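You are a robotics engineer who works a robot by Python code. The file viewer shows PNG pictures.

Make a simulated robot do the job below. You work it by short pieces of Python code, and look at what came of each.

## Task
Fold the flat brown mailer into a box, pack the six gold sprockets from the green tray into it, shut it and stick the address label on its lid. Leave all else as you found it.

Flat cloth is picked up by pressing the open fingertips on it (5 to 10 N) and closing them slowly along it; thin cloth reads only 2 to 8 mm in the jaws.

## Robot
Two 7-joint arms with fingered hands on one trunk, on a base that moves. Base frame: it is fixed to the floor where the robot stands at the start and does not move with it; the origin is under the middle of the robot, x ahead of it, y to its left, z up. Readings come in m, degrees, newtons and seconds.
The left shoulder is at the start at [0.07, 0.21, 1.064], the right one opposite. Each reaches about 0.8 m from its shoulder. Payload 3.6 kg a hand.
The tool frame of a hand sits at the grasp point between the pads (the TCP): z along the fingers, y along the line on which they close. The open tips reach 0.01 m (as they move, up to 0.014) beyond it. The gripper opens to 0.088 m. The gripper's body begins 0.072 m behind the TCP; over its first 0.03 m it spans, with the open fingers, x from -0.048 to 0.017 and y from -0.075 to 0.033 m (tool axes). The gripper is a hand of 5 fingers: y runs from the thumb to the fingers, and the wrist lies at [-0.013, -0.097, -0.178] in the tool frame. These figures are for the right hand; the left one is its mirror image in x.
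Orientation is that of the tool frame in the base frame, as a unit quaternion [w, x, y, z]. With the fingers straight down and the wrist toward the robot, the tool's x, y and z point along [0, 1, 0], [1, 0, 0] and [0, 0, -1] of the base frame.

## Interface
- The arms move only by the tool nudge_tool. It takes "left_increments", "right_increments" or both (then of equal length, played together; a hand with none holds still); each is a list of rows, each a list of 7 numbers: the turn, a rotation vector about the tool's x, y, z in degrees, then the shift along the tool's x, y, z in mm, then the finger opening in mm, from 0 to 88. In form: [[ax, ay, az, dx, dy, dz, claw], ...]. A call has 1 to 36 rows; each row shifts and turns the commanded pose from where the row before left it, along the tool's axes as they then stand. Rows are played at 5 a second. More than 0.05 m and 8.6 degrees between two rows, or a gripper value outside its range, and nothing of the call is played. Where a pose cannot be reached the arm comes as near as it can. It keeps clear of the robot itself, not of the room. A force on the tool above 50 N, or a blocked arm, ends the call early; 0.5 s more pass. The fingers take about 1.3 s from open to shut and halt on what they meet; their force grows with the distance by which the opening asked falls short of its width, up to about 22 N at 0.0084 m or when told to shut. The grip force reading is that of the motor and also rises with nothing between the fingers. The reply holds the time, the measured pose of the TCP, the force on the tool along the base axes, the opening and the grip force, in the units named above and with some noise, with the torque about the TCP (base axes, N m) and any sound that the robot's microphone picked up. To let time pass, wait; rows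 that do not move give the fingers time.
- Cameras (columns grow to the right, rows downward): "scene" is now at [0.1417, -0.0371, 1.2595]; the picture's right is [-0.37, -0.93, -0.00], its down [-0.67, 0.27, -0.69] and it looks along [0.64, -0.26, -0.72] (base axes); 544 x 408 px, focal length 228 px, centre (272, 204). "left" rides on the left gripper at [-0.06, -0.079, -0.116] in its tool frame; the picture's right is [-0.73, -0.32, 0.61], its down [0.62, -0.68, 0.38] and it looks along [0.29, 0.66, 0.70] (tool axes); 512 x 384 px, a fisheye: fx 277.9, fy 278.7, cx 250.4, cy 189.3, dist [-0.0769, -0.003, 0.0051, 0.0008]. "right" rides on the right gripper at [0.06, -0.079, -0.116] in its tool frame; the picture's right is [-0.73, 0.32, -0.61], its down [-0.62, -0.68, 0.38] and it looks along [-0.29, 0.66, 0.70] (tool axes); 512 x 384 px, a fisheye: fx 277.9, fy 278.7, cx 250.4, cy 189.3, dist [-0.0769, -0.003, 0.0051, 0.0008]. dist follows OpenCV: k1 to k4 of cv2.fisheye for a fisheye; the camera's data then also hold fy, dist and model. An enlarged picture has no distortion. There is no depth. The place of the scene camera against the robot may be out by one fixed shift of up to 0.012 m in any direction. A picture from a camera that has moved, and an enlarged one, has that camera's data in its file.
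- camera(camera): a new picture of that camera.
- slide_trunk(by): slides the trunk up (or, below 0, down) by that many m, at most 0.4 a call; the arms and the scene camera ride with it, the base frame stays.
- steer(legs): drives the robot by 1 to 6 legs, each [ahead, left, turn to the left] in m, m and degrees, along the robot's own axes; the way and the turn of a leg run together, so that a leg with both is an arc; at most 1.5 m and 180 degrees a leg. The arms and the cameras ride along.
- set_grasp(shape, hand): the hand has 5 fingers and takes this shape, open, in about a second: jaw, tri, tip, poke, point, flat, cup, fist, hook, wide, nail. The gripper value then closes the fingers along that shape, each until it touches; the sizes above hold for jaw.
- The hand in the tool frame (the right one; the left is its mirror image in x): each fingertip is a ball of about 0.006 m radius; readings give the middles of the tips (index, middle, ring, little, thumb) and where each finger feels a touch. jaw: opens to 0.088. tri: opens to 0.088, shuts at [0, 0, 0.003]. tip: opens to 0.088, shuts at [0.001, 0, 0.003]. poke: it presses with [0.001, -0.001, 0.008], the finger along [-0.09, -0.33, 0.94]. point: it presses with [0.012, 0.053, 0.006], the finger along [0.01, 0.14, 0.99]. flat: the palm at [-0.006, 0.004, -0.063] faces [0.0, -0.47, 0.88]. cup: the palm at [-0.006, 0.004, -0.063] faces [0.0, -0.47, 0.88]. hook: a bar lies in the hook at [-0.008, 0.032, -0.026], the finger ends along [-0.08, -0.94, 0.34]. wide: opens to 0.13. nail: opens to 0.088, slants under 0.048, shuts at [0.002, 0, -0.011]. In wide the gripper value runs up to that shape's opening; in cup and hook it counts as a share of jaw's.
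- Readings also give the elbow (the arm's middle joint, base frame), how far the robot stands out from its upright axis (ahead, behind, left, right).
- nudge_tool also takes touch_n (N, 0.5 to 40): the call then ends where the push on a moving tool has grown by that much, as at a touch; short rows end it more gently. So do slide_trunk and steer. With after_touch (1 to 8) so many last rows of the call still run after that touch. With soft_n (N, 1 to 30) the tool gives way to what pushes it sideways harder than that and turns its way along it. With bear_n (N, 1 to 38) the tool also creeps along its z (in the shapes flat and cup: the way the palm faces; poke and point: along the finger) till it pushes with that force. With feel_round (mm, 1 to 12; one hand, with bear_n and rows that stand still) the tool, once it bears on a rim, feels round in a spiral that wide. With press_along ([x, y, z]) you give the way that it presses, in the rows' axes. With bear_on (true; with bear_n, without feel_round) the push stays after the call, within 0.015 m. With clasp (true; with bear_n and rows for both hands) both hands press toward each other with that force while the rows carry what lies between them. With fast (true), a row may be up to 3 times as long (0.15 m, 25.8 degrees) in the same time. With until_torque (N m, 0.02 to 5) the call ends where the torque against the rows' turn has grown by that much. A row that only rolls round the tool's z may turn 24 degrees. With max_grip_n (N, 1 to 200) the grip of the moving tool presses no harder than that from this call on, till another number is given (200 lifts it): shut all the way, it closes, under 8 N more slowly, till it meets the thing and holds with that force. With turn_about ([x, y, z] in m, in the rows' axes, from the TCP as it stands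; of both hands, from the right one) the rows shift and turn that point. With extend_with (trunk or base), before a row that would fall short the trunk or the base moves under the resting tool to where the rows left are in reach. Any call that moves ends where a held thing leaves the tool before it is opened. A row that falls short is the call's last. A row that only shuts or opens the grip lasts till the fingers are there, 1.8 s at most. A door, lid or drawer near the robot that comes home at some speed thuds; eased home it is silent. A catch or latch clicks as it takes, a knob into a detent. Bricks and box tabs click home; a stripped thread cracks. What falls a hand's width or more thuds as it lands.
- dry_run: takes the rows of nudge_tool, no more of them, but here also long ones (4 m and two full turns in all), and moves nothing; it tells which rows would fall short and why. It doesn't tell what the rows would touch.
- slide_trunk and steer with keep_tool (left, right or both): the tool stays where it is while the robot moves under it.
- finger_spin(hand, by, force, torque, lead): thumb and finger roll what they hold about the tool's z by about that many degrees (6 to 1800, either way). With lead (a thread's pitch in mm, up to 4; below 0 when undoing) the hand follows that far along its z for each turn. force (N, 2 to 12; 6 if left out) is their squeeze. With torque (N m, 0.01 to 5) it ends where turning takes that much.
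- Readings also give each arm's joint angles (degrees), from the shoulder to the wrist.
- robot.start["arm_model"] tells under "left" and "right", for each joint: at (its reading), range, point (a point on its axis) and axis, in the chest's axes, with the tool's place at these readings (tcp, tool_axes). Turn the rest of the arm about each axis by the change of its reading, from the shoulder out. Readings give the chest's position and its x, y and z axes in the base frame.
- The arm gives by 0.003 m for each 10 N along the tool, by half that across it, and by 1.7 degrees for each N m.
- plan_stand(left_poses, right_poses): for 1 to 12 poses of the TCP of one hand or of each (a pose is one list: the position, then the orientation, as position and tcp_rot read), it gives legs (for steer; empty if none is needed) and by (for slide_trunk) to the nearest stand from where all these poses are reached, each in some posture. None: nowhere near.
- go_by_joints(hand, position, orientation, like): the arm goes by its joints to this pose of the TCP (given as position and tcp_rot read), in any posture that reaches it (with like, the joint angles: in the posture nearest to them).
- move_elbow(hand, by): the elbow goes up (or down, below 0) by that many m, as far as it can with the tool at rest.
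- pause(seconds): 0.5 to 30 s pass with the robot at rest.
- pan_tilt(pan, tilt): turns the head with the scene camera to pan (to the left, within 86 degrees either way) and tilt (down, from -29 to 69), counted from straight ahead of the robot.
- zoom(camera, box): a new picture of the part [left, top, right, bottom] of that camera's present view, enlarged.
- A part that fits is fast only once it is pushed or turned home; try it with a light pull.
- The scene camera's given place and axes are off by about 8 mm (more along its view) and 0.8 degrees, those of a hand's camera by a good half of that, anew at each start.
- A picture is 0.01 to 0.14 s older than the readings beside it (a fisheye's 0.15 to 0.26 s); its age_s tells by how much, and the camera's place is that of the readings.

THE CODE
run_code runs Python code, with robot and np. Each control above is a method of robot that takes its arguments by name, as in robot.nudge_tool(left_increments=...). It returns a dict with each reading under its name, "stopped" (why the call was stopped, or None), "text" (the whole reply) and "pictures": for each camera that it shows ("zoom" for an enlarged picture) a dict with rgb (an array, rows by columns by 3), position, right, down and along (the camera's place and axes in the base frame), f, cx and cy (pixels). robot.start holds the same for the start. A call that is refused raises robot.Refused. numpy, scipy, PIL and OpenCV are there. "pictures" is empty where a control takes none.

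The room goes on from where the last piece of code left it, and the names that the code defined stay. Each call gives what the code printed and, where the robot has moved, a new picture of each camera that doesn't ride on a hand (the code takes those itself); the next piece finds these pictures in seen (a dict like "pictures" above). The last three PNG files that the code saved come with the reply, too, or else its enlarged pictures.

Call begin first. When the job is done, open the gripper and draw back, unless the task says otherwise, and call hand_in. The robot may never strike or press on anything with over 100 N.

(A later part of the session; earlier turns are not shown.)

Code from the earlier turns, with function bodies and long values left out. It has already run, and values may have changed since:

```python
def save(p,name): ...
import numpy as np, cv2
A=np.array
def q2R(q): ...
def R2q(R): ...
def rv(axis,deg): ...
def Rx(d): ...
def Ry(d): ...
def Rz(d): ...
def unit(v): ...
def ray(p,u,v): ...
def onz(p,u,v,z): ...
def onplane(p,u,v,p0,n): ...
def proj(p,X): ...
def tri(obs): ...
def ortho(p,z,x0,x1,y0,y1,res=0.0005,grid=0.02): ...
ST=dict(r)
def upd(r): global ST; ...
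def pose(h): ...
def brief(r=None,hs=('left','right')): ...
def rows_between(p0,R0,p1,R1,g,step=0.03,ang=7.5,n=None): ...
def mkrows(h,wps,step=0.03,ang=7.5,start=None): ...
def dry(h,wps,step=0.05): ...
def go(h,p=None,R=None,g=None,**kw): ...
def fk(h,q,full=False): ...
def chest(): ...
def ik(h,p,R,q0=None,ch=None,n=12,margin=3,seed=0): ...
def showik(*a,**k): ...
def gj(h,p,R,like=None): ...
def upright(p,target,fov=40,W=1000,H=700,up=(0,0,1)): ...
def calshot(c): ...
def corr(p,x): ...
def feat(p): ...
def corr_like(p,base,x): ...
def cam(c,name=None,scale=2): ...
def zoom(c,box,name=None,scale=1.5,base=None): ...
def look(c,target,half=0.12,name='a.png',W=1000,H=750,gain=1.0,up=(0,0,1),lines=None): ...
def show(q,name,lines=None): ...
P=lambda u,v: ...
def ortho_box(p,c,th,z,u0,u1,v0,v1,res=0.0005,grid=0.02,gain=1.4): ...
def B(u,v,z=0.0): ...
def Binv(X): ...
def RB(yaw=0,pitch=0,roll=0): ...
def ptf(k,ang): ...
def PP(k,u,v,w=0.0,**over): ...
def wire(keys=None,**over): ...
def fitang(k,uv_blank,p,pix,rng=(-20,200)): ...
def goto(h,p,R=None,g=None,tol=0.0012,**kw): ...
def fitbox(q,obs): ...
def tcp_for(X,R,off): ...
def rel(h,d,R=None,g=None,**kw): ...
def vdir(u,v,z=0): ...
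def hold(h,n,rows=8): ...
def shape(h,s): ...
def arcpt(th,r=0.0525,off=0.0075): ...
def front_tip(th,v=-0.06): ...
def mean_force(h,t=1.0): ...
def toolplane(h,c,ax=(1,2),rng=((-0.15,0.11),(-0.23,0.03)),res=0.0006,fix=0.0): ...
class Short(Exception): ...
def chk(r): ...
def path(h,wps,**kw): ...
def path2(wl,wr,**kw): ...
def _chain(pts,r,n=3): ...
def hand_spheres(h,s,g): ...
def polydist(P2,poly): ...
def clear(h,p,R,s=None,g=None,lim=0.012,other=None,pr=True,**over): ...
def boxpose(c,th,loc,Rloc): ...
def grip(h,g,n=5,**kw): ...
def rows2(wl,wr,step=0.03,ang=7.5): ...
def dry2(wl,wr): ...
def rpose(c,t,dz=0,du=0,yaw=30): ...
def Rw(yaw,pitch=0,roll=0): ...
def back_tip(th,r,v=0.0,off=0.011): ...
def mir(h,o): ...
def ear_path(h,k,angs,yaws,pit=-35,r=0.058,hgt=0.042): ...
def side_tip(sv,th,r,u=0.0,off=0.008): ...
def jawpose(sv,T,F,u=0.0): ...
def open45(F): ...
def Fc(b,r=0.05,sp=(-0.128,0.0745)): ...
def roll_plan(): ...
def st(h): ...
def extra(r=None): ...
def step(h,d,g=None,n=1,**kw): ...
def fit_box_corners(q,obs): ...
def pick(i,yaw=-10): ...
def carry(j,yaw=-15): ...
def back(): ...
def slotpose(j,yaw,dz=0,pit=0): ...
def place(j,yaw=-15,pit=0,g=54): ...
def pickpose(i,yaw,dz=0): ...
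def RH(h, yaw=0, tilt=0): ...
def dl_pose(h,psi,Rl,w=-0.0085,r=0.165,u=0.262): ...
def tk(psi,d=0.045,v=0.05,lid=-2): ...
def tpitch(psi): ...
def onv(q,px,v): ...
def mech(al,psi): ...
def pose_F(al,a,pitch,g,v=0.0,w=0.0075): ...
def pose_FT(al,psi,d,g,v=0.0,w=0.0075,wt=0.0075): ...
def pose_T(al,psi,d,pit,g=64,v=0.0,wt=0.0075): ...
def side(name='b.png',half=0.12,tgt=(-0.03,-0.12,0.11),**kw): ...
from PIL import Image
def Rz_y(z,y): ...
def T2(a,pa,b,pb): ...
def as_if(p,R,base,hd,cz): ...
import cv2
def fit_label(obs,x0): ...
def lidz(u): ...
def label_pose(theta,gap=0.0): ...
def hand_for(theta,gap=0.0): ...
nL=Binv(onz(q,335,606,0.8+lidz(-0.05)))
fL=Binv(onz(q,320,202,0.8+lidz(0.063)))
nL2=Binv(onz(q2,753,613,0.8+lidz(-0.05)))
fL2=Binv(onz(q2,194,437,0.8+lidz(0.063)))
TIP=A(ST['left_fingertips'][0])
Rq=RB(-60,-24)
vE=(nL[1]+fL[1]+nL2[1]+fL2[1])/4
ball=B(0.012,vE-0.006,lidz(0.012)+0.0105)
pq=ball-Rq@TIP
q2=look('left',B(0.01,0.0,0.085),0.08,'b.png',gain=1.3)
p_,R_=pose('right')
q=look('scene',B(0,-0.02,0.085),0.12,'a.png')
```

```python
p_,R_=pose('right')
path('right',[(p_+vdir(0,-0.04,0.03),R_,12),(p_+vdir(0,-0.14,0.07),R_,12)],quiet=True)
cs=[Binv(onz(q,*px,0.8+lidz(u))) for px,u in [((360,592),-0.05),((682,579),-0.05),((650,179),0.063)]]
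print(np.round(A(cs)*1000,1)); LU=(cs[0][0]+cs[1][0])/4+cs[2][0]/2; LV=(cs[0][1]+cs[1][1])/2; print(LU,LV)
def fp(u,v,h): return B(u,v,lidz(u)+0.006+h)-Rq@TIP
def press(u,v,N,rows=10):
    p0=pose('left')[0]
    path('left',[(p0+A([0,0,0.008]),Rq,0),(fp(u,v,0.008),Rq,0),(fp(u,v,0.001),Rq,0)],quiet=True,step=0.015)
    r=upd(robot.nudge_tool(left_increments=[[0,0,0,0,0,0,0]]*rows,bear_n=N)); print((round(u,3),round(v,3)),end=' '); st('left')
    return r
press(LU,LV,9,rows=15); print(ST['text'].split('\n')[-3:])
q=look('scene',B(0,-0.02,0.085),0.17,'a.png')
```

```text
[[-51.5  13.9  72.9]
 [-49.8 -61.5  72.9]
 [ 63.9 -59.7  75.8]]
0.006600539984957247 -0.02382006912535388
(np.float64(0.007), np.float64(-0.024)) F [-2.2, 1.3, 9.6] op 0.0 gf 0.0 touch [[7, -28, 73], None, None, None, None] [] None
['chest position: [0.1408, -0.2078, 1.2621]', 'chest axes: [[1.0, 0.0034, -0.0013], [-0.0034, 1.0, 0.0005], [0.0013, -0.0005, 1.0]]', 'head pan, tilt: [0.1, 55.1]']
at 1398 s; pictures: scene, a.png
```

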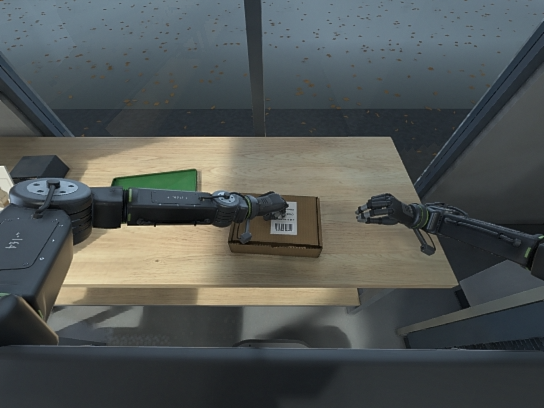

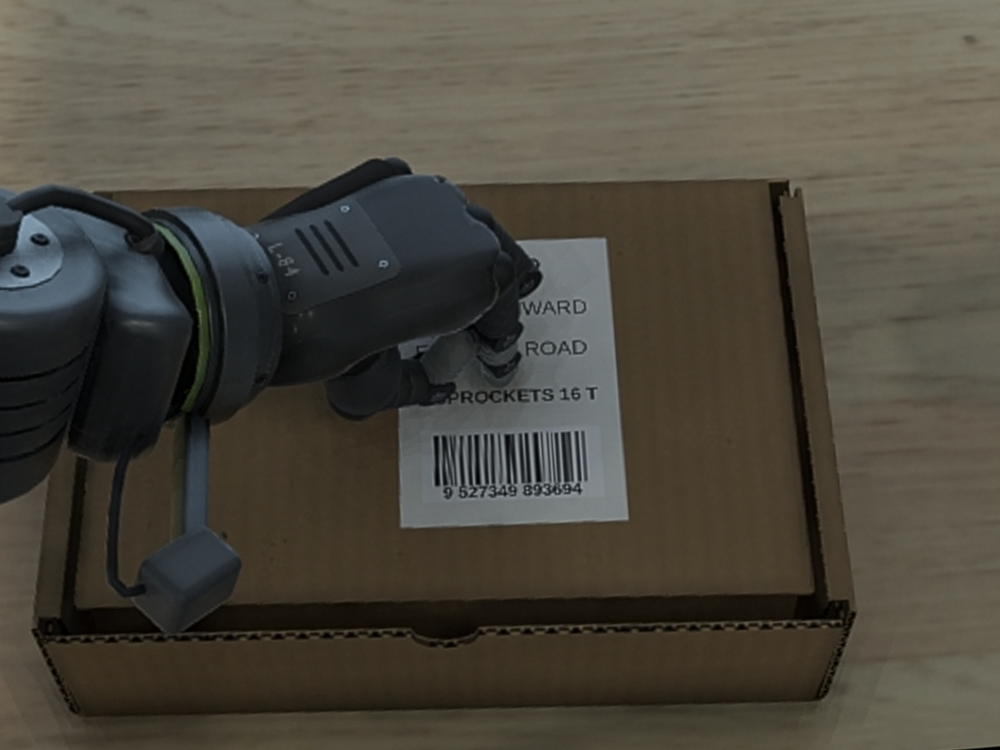

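```python
for du,dv in [(0.044,0.0),(0.044,0.026),(0,0.026),(-0.044,0.026),(-0.044,0),(-0.044,-0.023),(0,-0.023),(0.044,-0.023)]:
    press(LU+du,LV+dv,7,rows=7)
p0=pose('left')[0]
path('left',[(p0+A([0,0,0.03]),Rq,0),(p0+vdir(-0.03,0.13,0.06),Rq,0)],quiet=True)
qA=look('scene',B(0,0,0.075),0.17,'a.png')
```

```text
(np.float64(0.051), np.float64(-0.024)) F [-0.1, -0.7, 6.5] op 0.0 gf 0.0 touch [[52, -26, 76], None, None, None, None] [] None
(np.float64(0.051), np.float64(0.002)) F [-0.4, 0.2, 4.9] op 0.0 gf 0.2 touch [[51, -1, 75], None, None, None, None] [] None
(np.float64(0.007), np.float64(0.002)) F [-1.0, 0.2, 6.7] op 0.0 gf 0.1 touch [[7, -1, 75], None, None, None, None] [] None
(np.float64(-0.037), np.float64(0.002)) F [-2.1, 1.7, 5.3] op 0.0 gf 0.0 touch [[-38, -1, 73], None, None, None, None] [] None
(np.float64(-0.037), np.float64(-0.024)) F [1.1, 2.0, 7.8] op 0.0 gf 0.0 touch [[-36, -30, 74], None, None, None, None] [] None
(np.float64(-0.037), np.float64(-0.047)) F [0.6, 2.4, 6.7] op 0.0 gf 0.1 touch [[-38, -52, 72], None, None, None, None] [] None
(np.float64(0.007), np.float64(-0.047)) F [-1.2, 0.1, 7.8] op 0.0 gf 0.0 touch [[6, -51, 73], None, None, None, None] [] None
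(np.float64(0.051), np.float64(-0.047)) F [-2.0, 2.2, 6.7] op 0.0 gf 0.1 touch [[52, -54, 75], None, None, None, None] [] None
at 1425 s; pictures: scene, a.png
```

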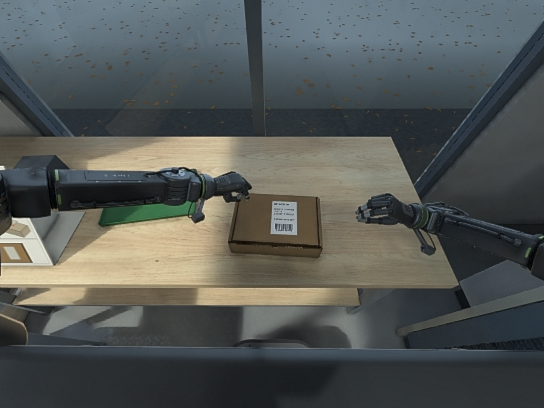

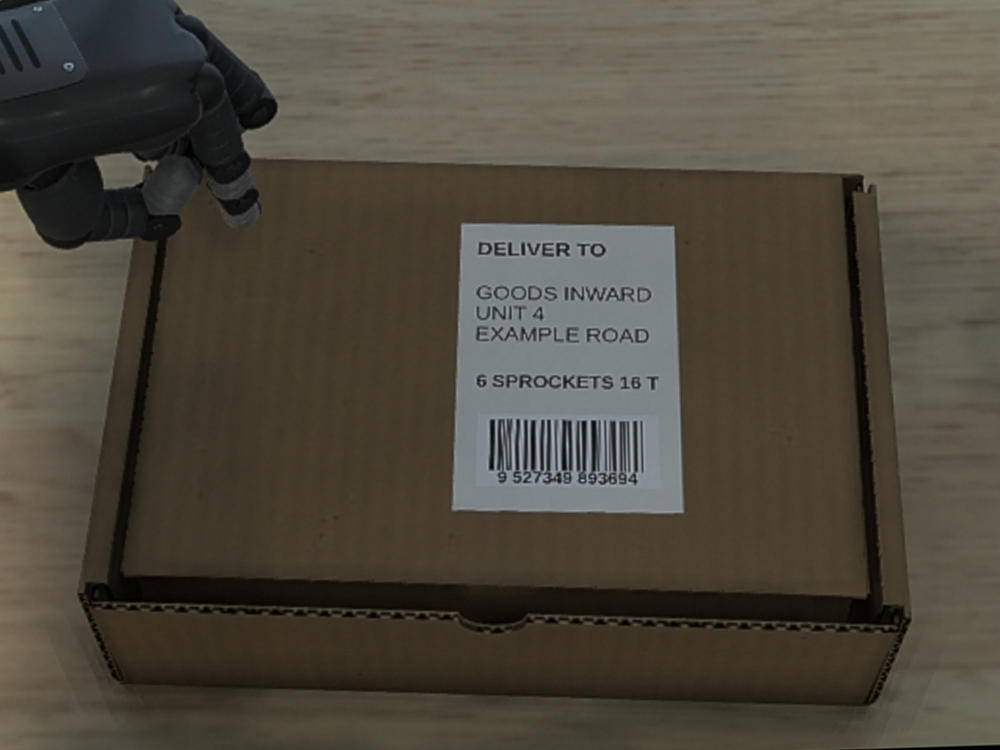

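```python
def rub(u0,v0,u1,v1,N=5):
    press(u0,v0,N,rows=6)
    p,R=pose('left'); d=B(u1,v1,lidz(u1))-B(u0,v0,lidz(u0)); n=int(np.ceil(np.linalg.norm(d)/0.005)); dd=R.T@d*1000/n
    r=upd(robot.nudge_tool(left_increments=[[0,0,0]+[float(x) for x in dd]+[0]]*n,bear_n=N)); print('   end',end=' '); st('left')
go('left',fp(LU+0.04,LV-0.015,0.03),Rq,0,quiet=True)
rub(LU+0.042,LV-0.015,LU+0.042,LV+0.01)
p0=pose('left')[0]
path('left',[(p0+A([0,0,0.03]),Rq,0),(p0+vdir(-0.03,0.11,0.06),Rq,0)],quiet=True)
qB=look('scene',B(0,0,0.075),0.17,'a.png')
def label_corners(q):
    g=cv2.cvtColor(q['rgb'],cv2.COLOR_RGB2HSV); m=((g[...,1]<45)&(g[...,2]>85)).astype(np.uint8); m[:190]=0; m[560:]=0; m[:,:380]=0; m[:,780:]=0
    cnt=max(cv2.findContours(m,cv2.RETR_EXTERNAL,cv2.CHAIN_APPROX_NONE)[0],key=cv2.contourArea)[:,0,:]
    ps=[cnt[np.argmax(cnt@A(d))] for d in [(-1,1),(1,1),(1,-1),(-1,-1)]]
    return np.round(A([Binv(onz(q,x,y,0.8+lidz(u)))[:2] for (x,y),u in zip(ps,[-0.05,-0.05,0.063,0.063])])*1000,1).tolist()
print(label_corners(qA)); print(label_corners(qB))
```

```text
(np.float64(0.049), np.float64(-0.039)) F [0.3, -0.2, 5.1] op 0.0 gf 0.1 touch [[50, -44, 74], None, None, None, None] [] None
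   end F [0.6, -2.6, 6.4] op 0.0 gf 0.0 touch [[49, -16, 75], None, None, None, None] [] None
[[-51.2, 14.0], [-49.7, -61.3], [63.9, -59.8], [62.6, 16.0]]
[[-50.8, 14.4], [-49.7, -61.3], [63.4, -59.8], [62.6, 16.0]]
at 1434 s; pictures: scene, a.png
```

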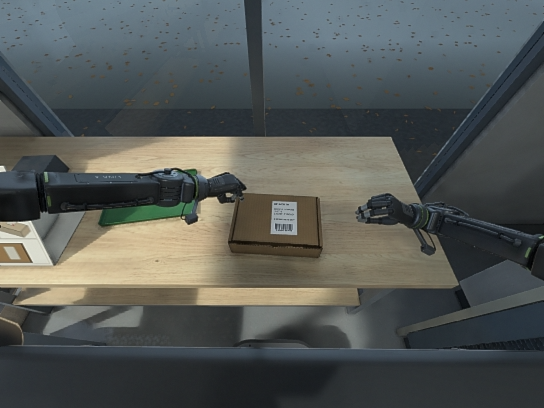

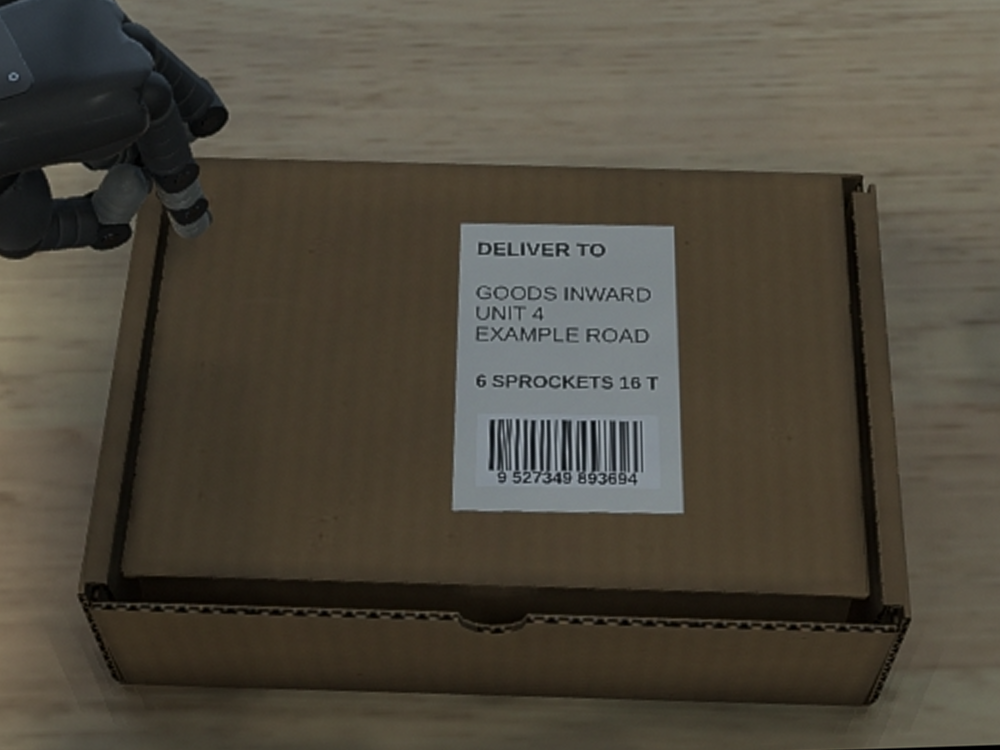

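```python
go('left',fp(LU+0.04,LV+0.02,0.03),Rq,0,quiet=True)
for dv in [0.027,0.003,-0.022]:
    rub(LU+0.047,LV+dv,LU-0.047,LV+dv,N=7)
press(LU,LV+0.003,13,rows=14)
p0=pose('left')[0]
path('left',[(p0+A([0,0,0.03]),Rq,0),(p0+vdir(-0.02,0.2,0.09),Rq,0)],quiet=True)
qC=look('scene',B(0,0,0.075),0.17,'a.png'); print(label_corners(qC))
q4=look('right',B(0,-0.02,0.06),0.16,'b.png',gain=1.4)
q5=look('left',B(0,0.02,0.06),0.16,'c.png',gain=1.4)
```

```text
(np.float64(0.054), np.float64(0.003)) F [-1.6, -0.7, 5.5] op 0.0 gf 0.0 touch [[54, 1, 74], None, None, None, None] [] None
   end F [3.3, 0.6, 8.2] op 0.0 gf 0.1 touch [[-36, -3, 73], None, None, None, None] [] None
(np.float64(0.054), np.float64(-0.021)) F [-1.0, 1.9, 6.0] op 0.0 gf 0.0 touch [[52, -23, 75], None, None, None, None] [] None
   end F [4.0, 0.1, 9.0] op 0.0 gf 0.1 touch [[-38, -23, 73], None, None, None, None] [] None
(np.float64(0.054), np.float64(-0.046)) F [-1.7, 1.6, 7.8] op 0.0 gf 0.1 touch [[51, -53, 75], None, None, None, None] [] None
   end F [3.3, 0.0, 6.7] op 0.0 gf 0.1 touch [[-42, -52, 73], None, None, None, None] [] None
(np.float64(0.007), np.float64(-0.021)) F [-2.5, 1.1, 13.5] op 0.0 gf 0.0 touch [[5, -24, 74], None, None, None, None] [] None
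[[-51.9, 14.0], [-50.9, -61.2], [62.9, -59.5], [61.8, 15.9]]
at 1465 s; pictures: scene, a.png, b.png, c.png
```

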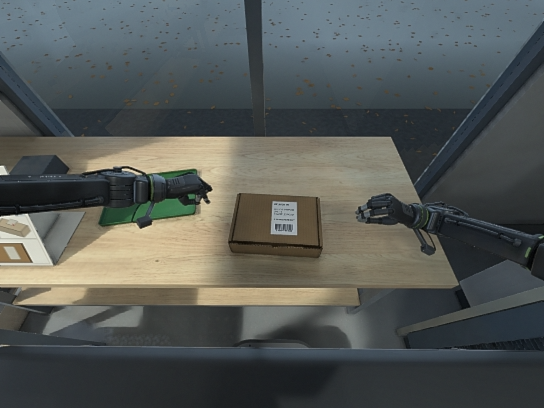

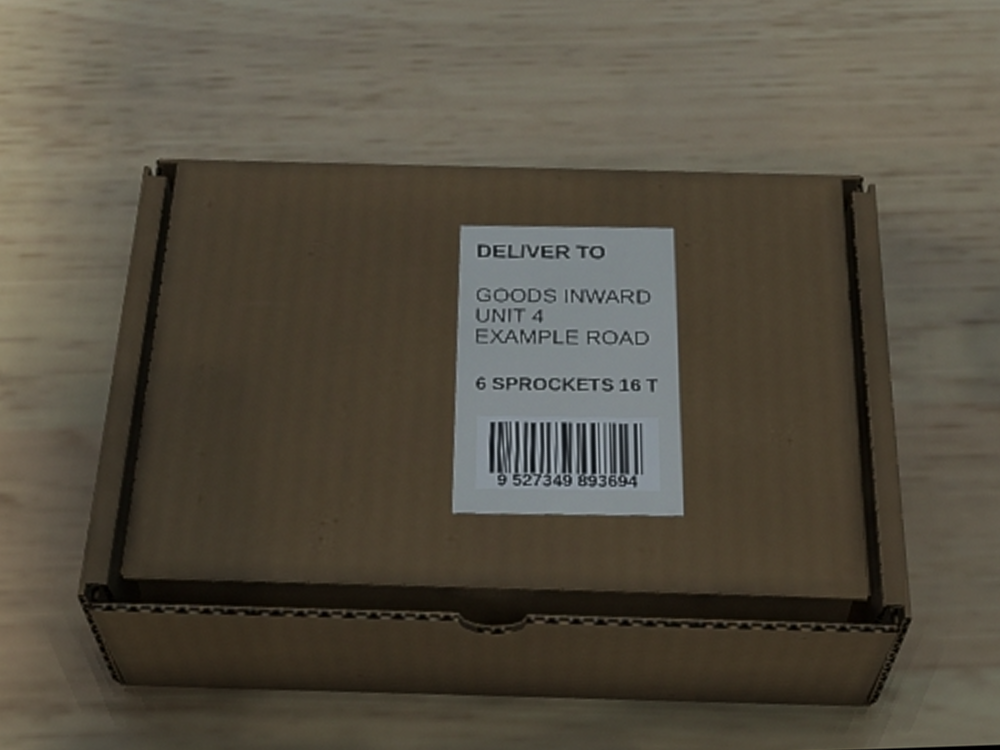

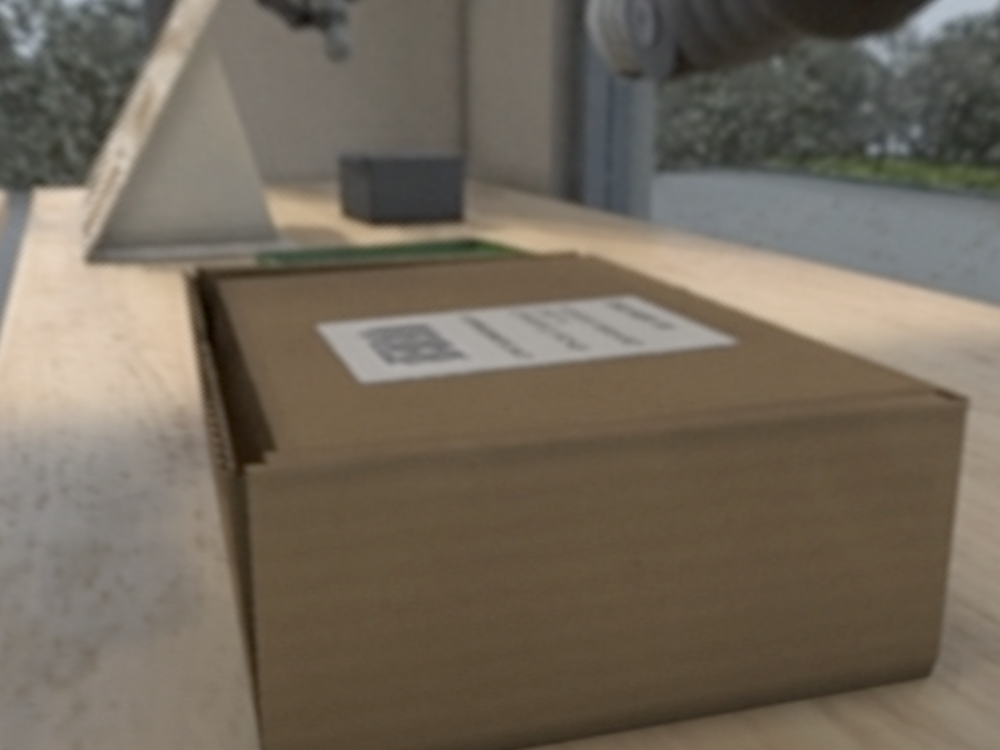

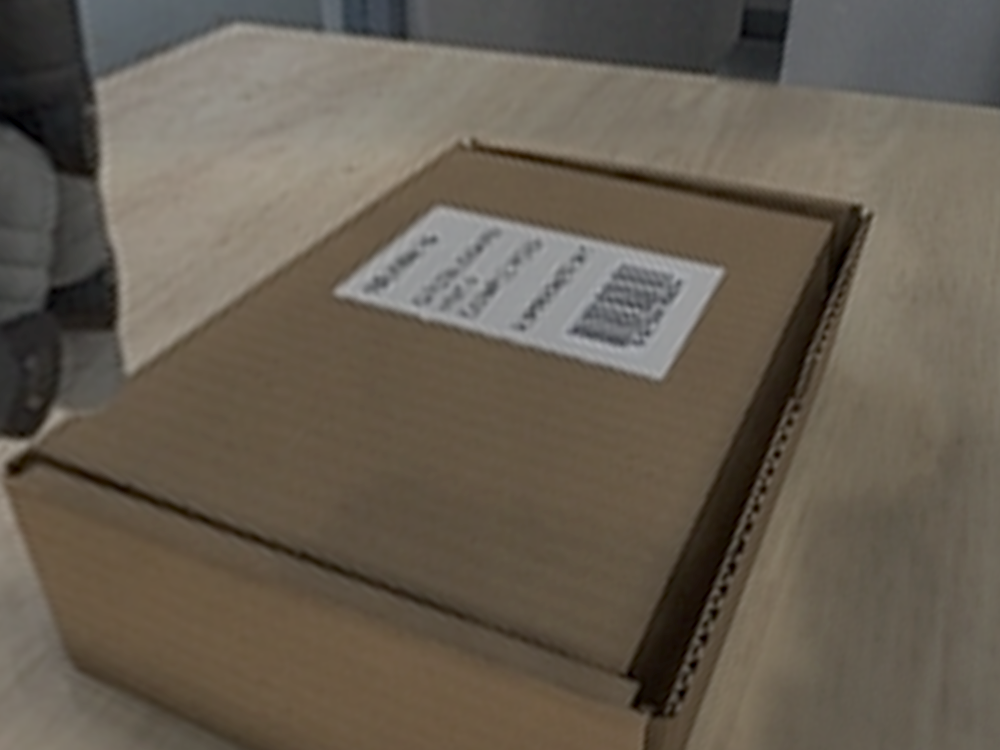

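```python
wl=[(A([0.55,0.08,1.05]),RB(-45,-35),0)]; wr=[(A([0.52,-0.55,1.05]),Rw(55,-55),12)]
r1=dry('left',wl); r2=dry('right',wr)
if 'every row' in r1['text']: path('left',wl,quiet=True)
if 'every row' in r2['text']: path('right',wr,quiet=True)
shape('left','jaw'); shape('right','jaw'); grip('left',88,n=3); grip('right',88,n=3)
r=upd(robot.pause(seconds=20)); print(extra())
qD=look('scene',B(0,0,0.075),0.17,'a.png'); print(label_corners(qD))
upd(robot.pan_tilt(pan=25,tilt=45))
p=cam('scene'); Image.fromarray(p['rgb']).resize((1088,816),Image.LANCZOS).save('b.png')
Image.fromarray(robot.start['pictures']['scene']['rgb']).resize((1088,816),Image.LANCZOS).save('c.png')
```

```text
every row is in reach
left fingertips at the last pose, as now bent (base frame): [[0.549, 0.079, 1.046], [0.54, 0.104, 1.08], [0.545, 0.117, 1.083], [0.55, 0.127, 1.088], [0.532, 0.093, 1.075]]
every row is in reach
right fingertips at the last pose, as now bent (base frame): [[0.52, -0.539, 1.057], [0.533, -0.547, 1.057], [0.514, -0.597, 1.071], [0.519, -0.606, 1.073], [0.517, -0.555, 1.038]]
left p [0.5533, 0.0794, 1.0483] q [0.279, 0.892, 0.338, 0.108] F [-0.1, -0.9, 0.8] op 0.0824 gf 0.0
   None ['time: 1472.0', "left joints allow a turn about the tool's z of: [240.0, -70.0]"]
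None
right p [0.5205, -0.5515, 1.0483] q [0.139, 0.269, 0.844, 0.442] F [0.5, 0.2, 0.4] op 0.0878 gf 0.0
   None ['time: 1472.7', "right joints allow a turn about the tool's z of: [80.0, -70.0]"]
None
[]
[[-51.9, 14.3], [-50.5, -61.3], [62.9, -59.8], [61.7, 16.3]]
at 1494 s; pictures: scene, a.png, b.png, c.png
```

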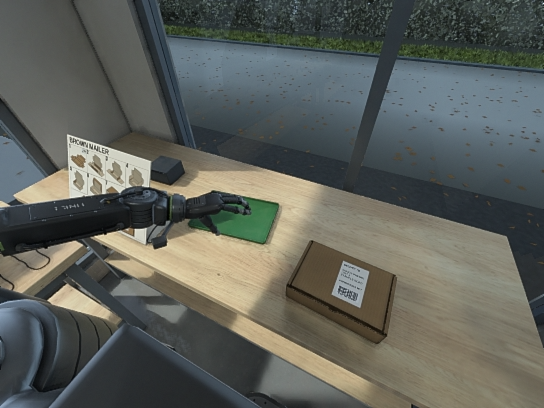

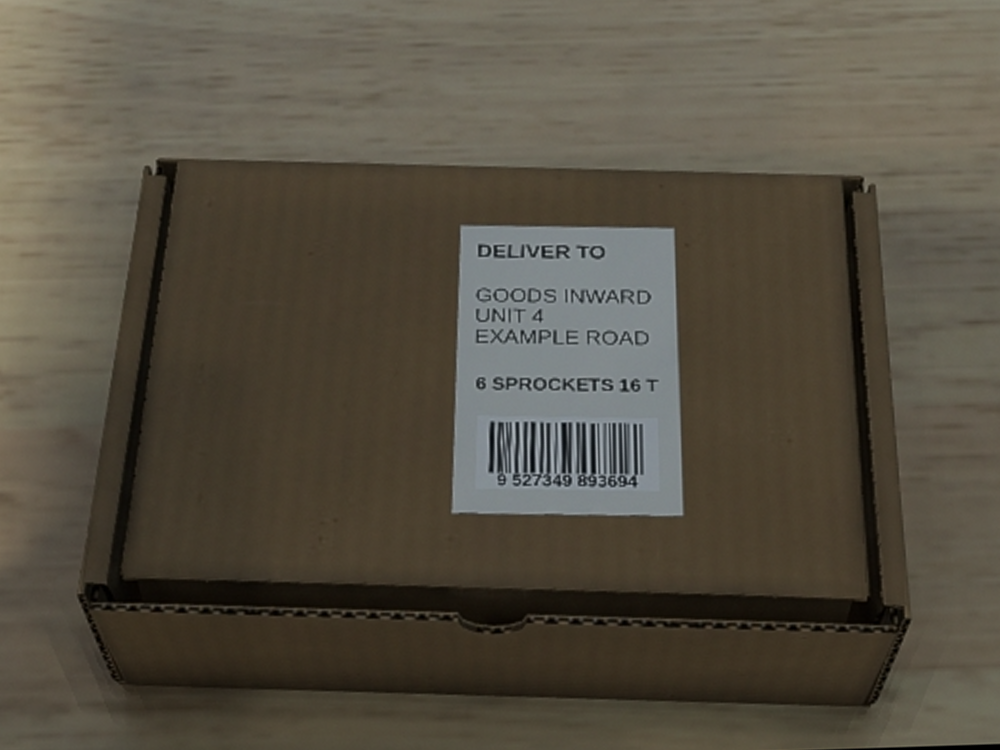

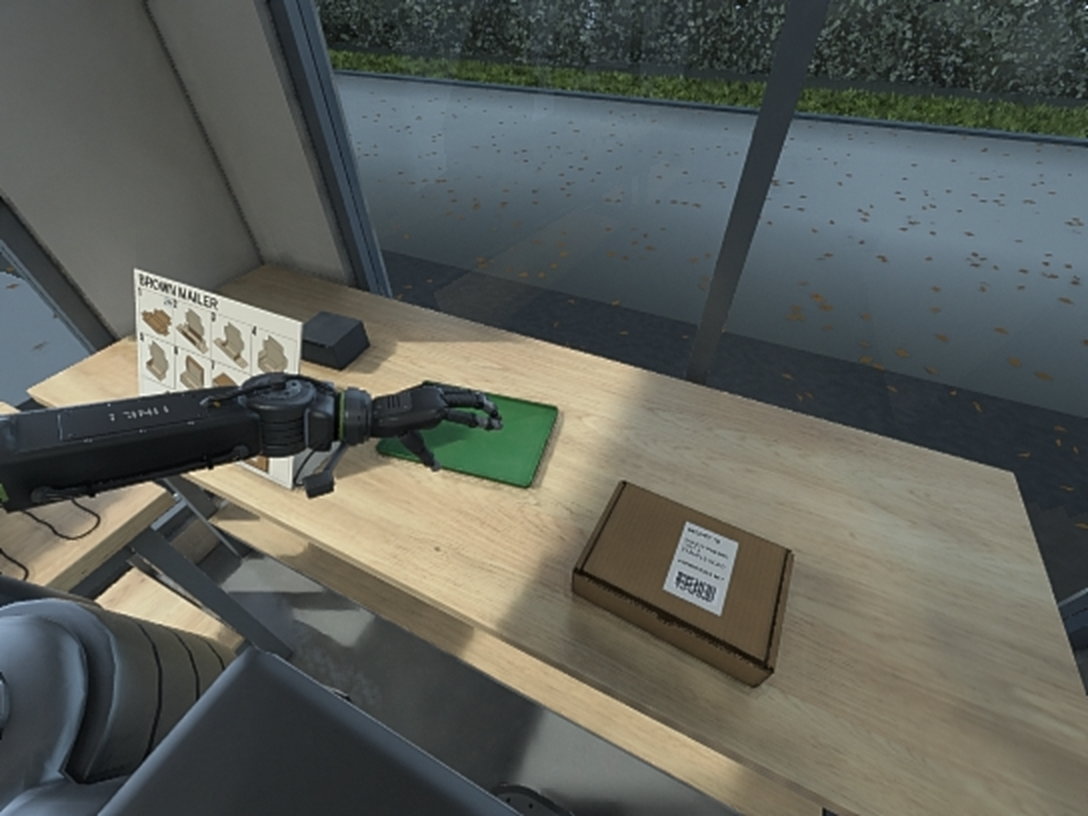

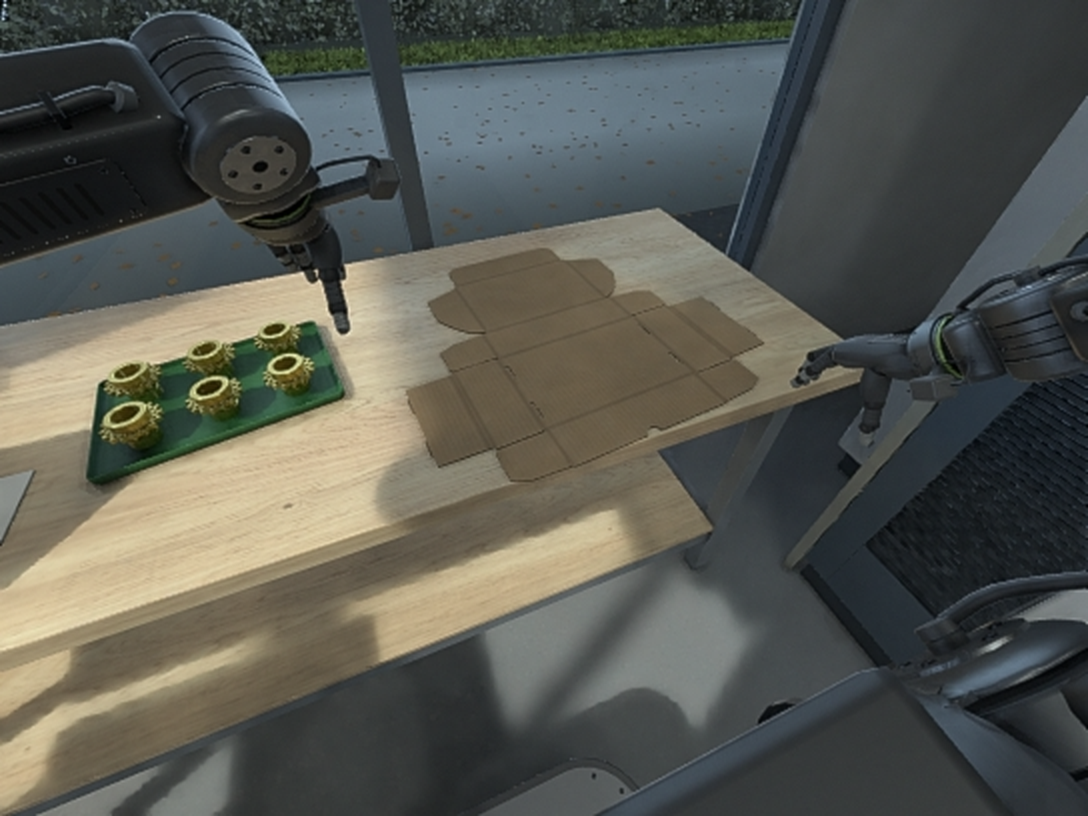

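```python
s0=robot.start['pictures']['scene']
print('start',[onz(s0,x/2,y/2,0.81)[:2].round(3).tolist() for x,y in [(88,480),(344,396),(314,322)]])
print('now  ',[onz(p,x/2,y/2,0.81)[:2].round(3).tolist() for x,y in [(376,447),(529,486),(558,407)]])
brief()
```

```text
start [[0.63, 0.349], [0.664, 0.055], [0.863, 0.085]]
now   [[0.639, 0.367], [0.684, 0.062], [0.888, 0.098]]
left p [0.5533, 0.0793, 1.0483] q [0.279, 0.892, 0.338, 0.108] F [-0.1, 0.1, 0.1] op 0.0824 gf 0.0
right p [0.5208, -0.5508, 1.0481] q [0.139, 0.269, 0.844, 0.442] F [0.4, -0.9, -0.8] op 0.0878 gf 0.0
   None ['time: 1494.0']
at 1494 s; pictures: none, as the robot has not moved
```

Request:
hand_in()

```text
Handed in.
```

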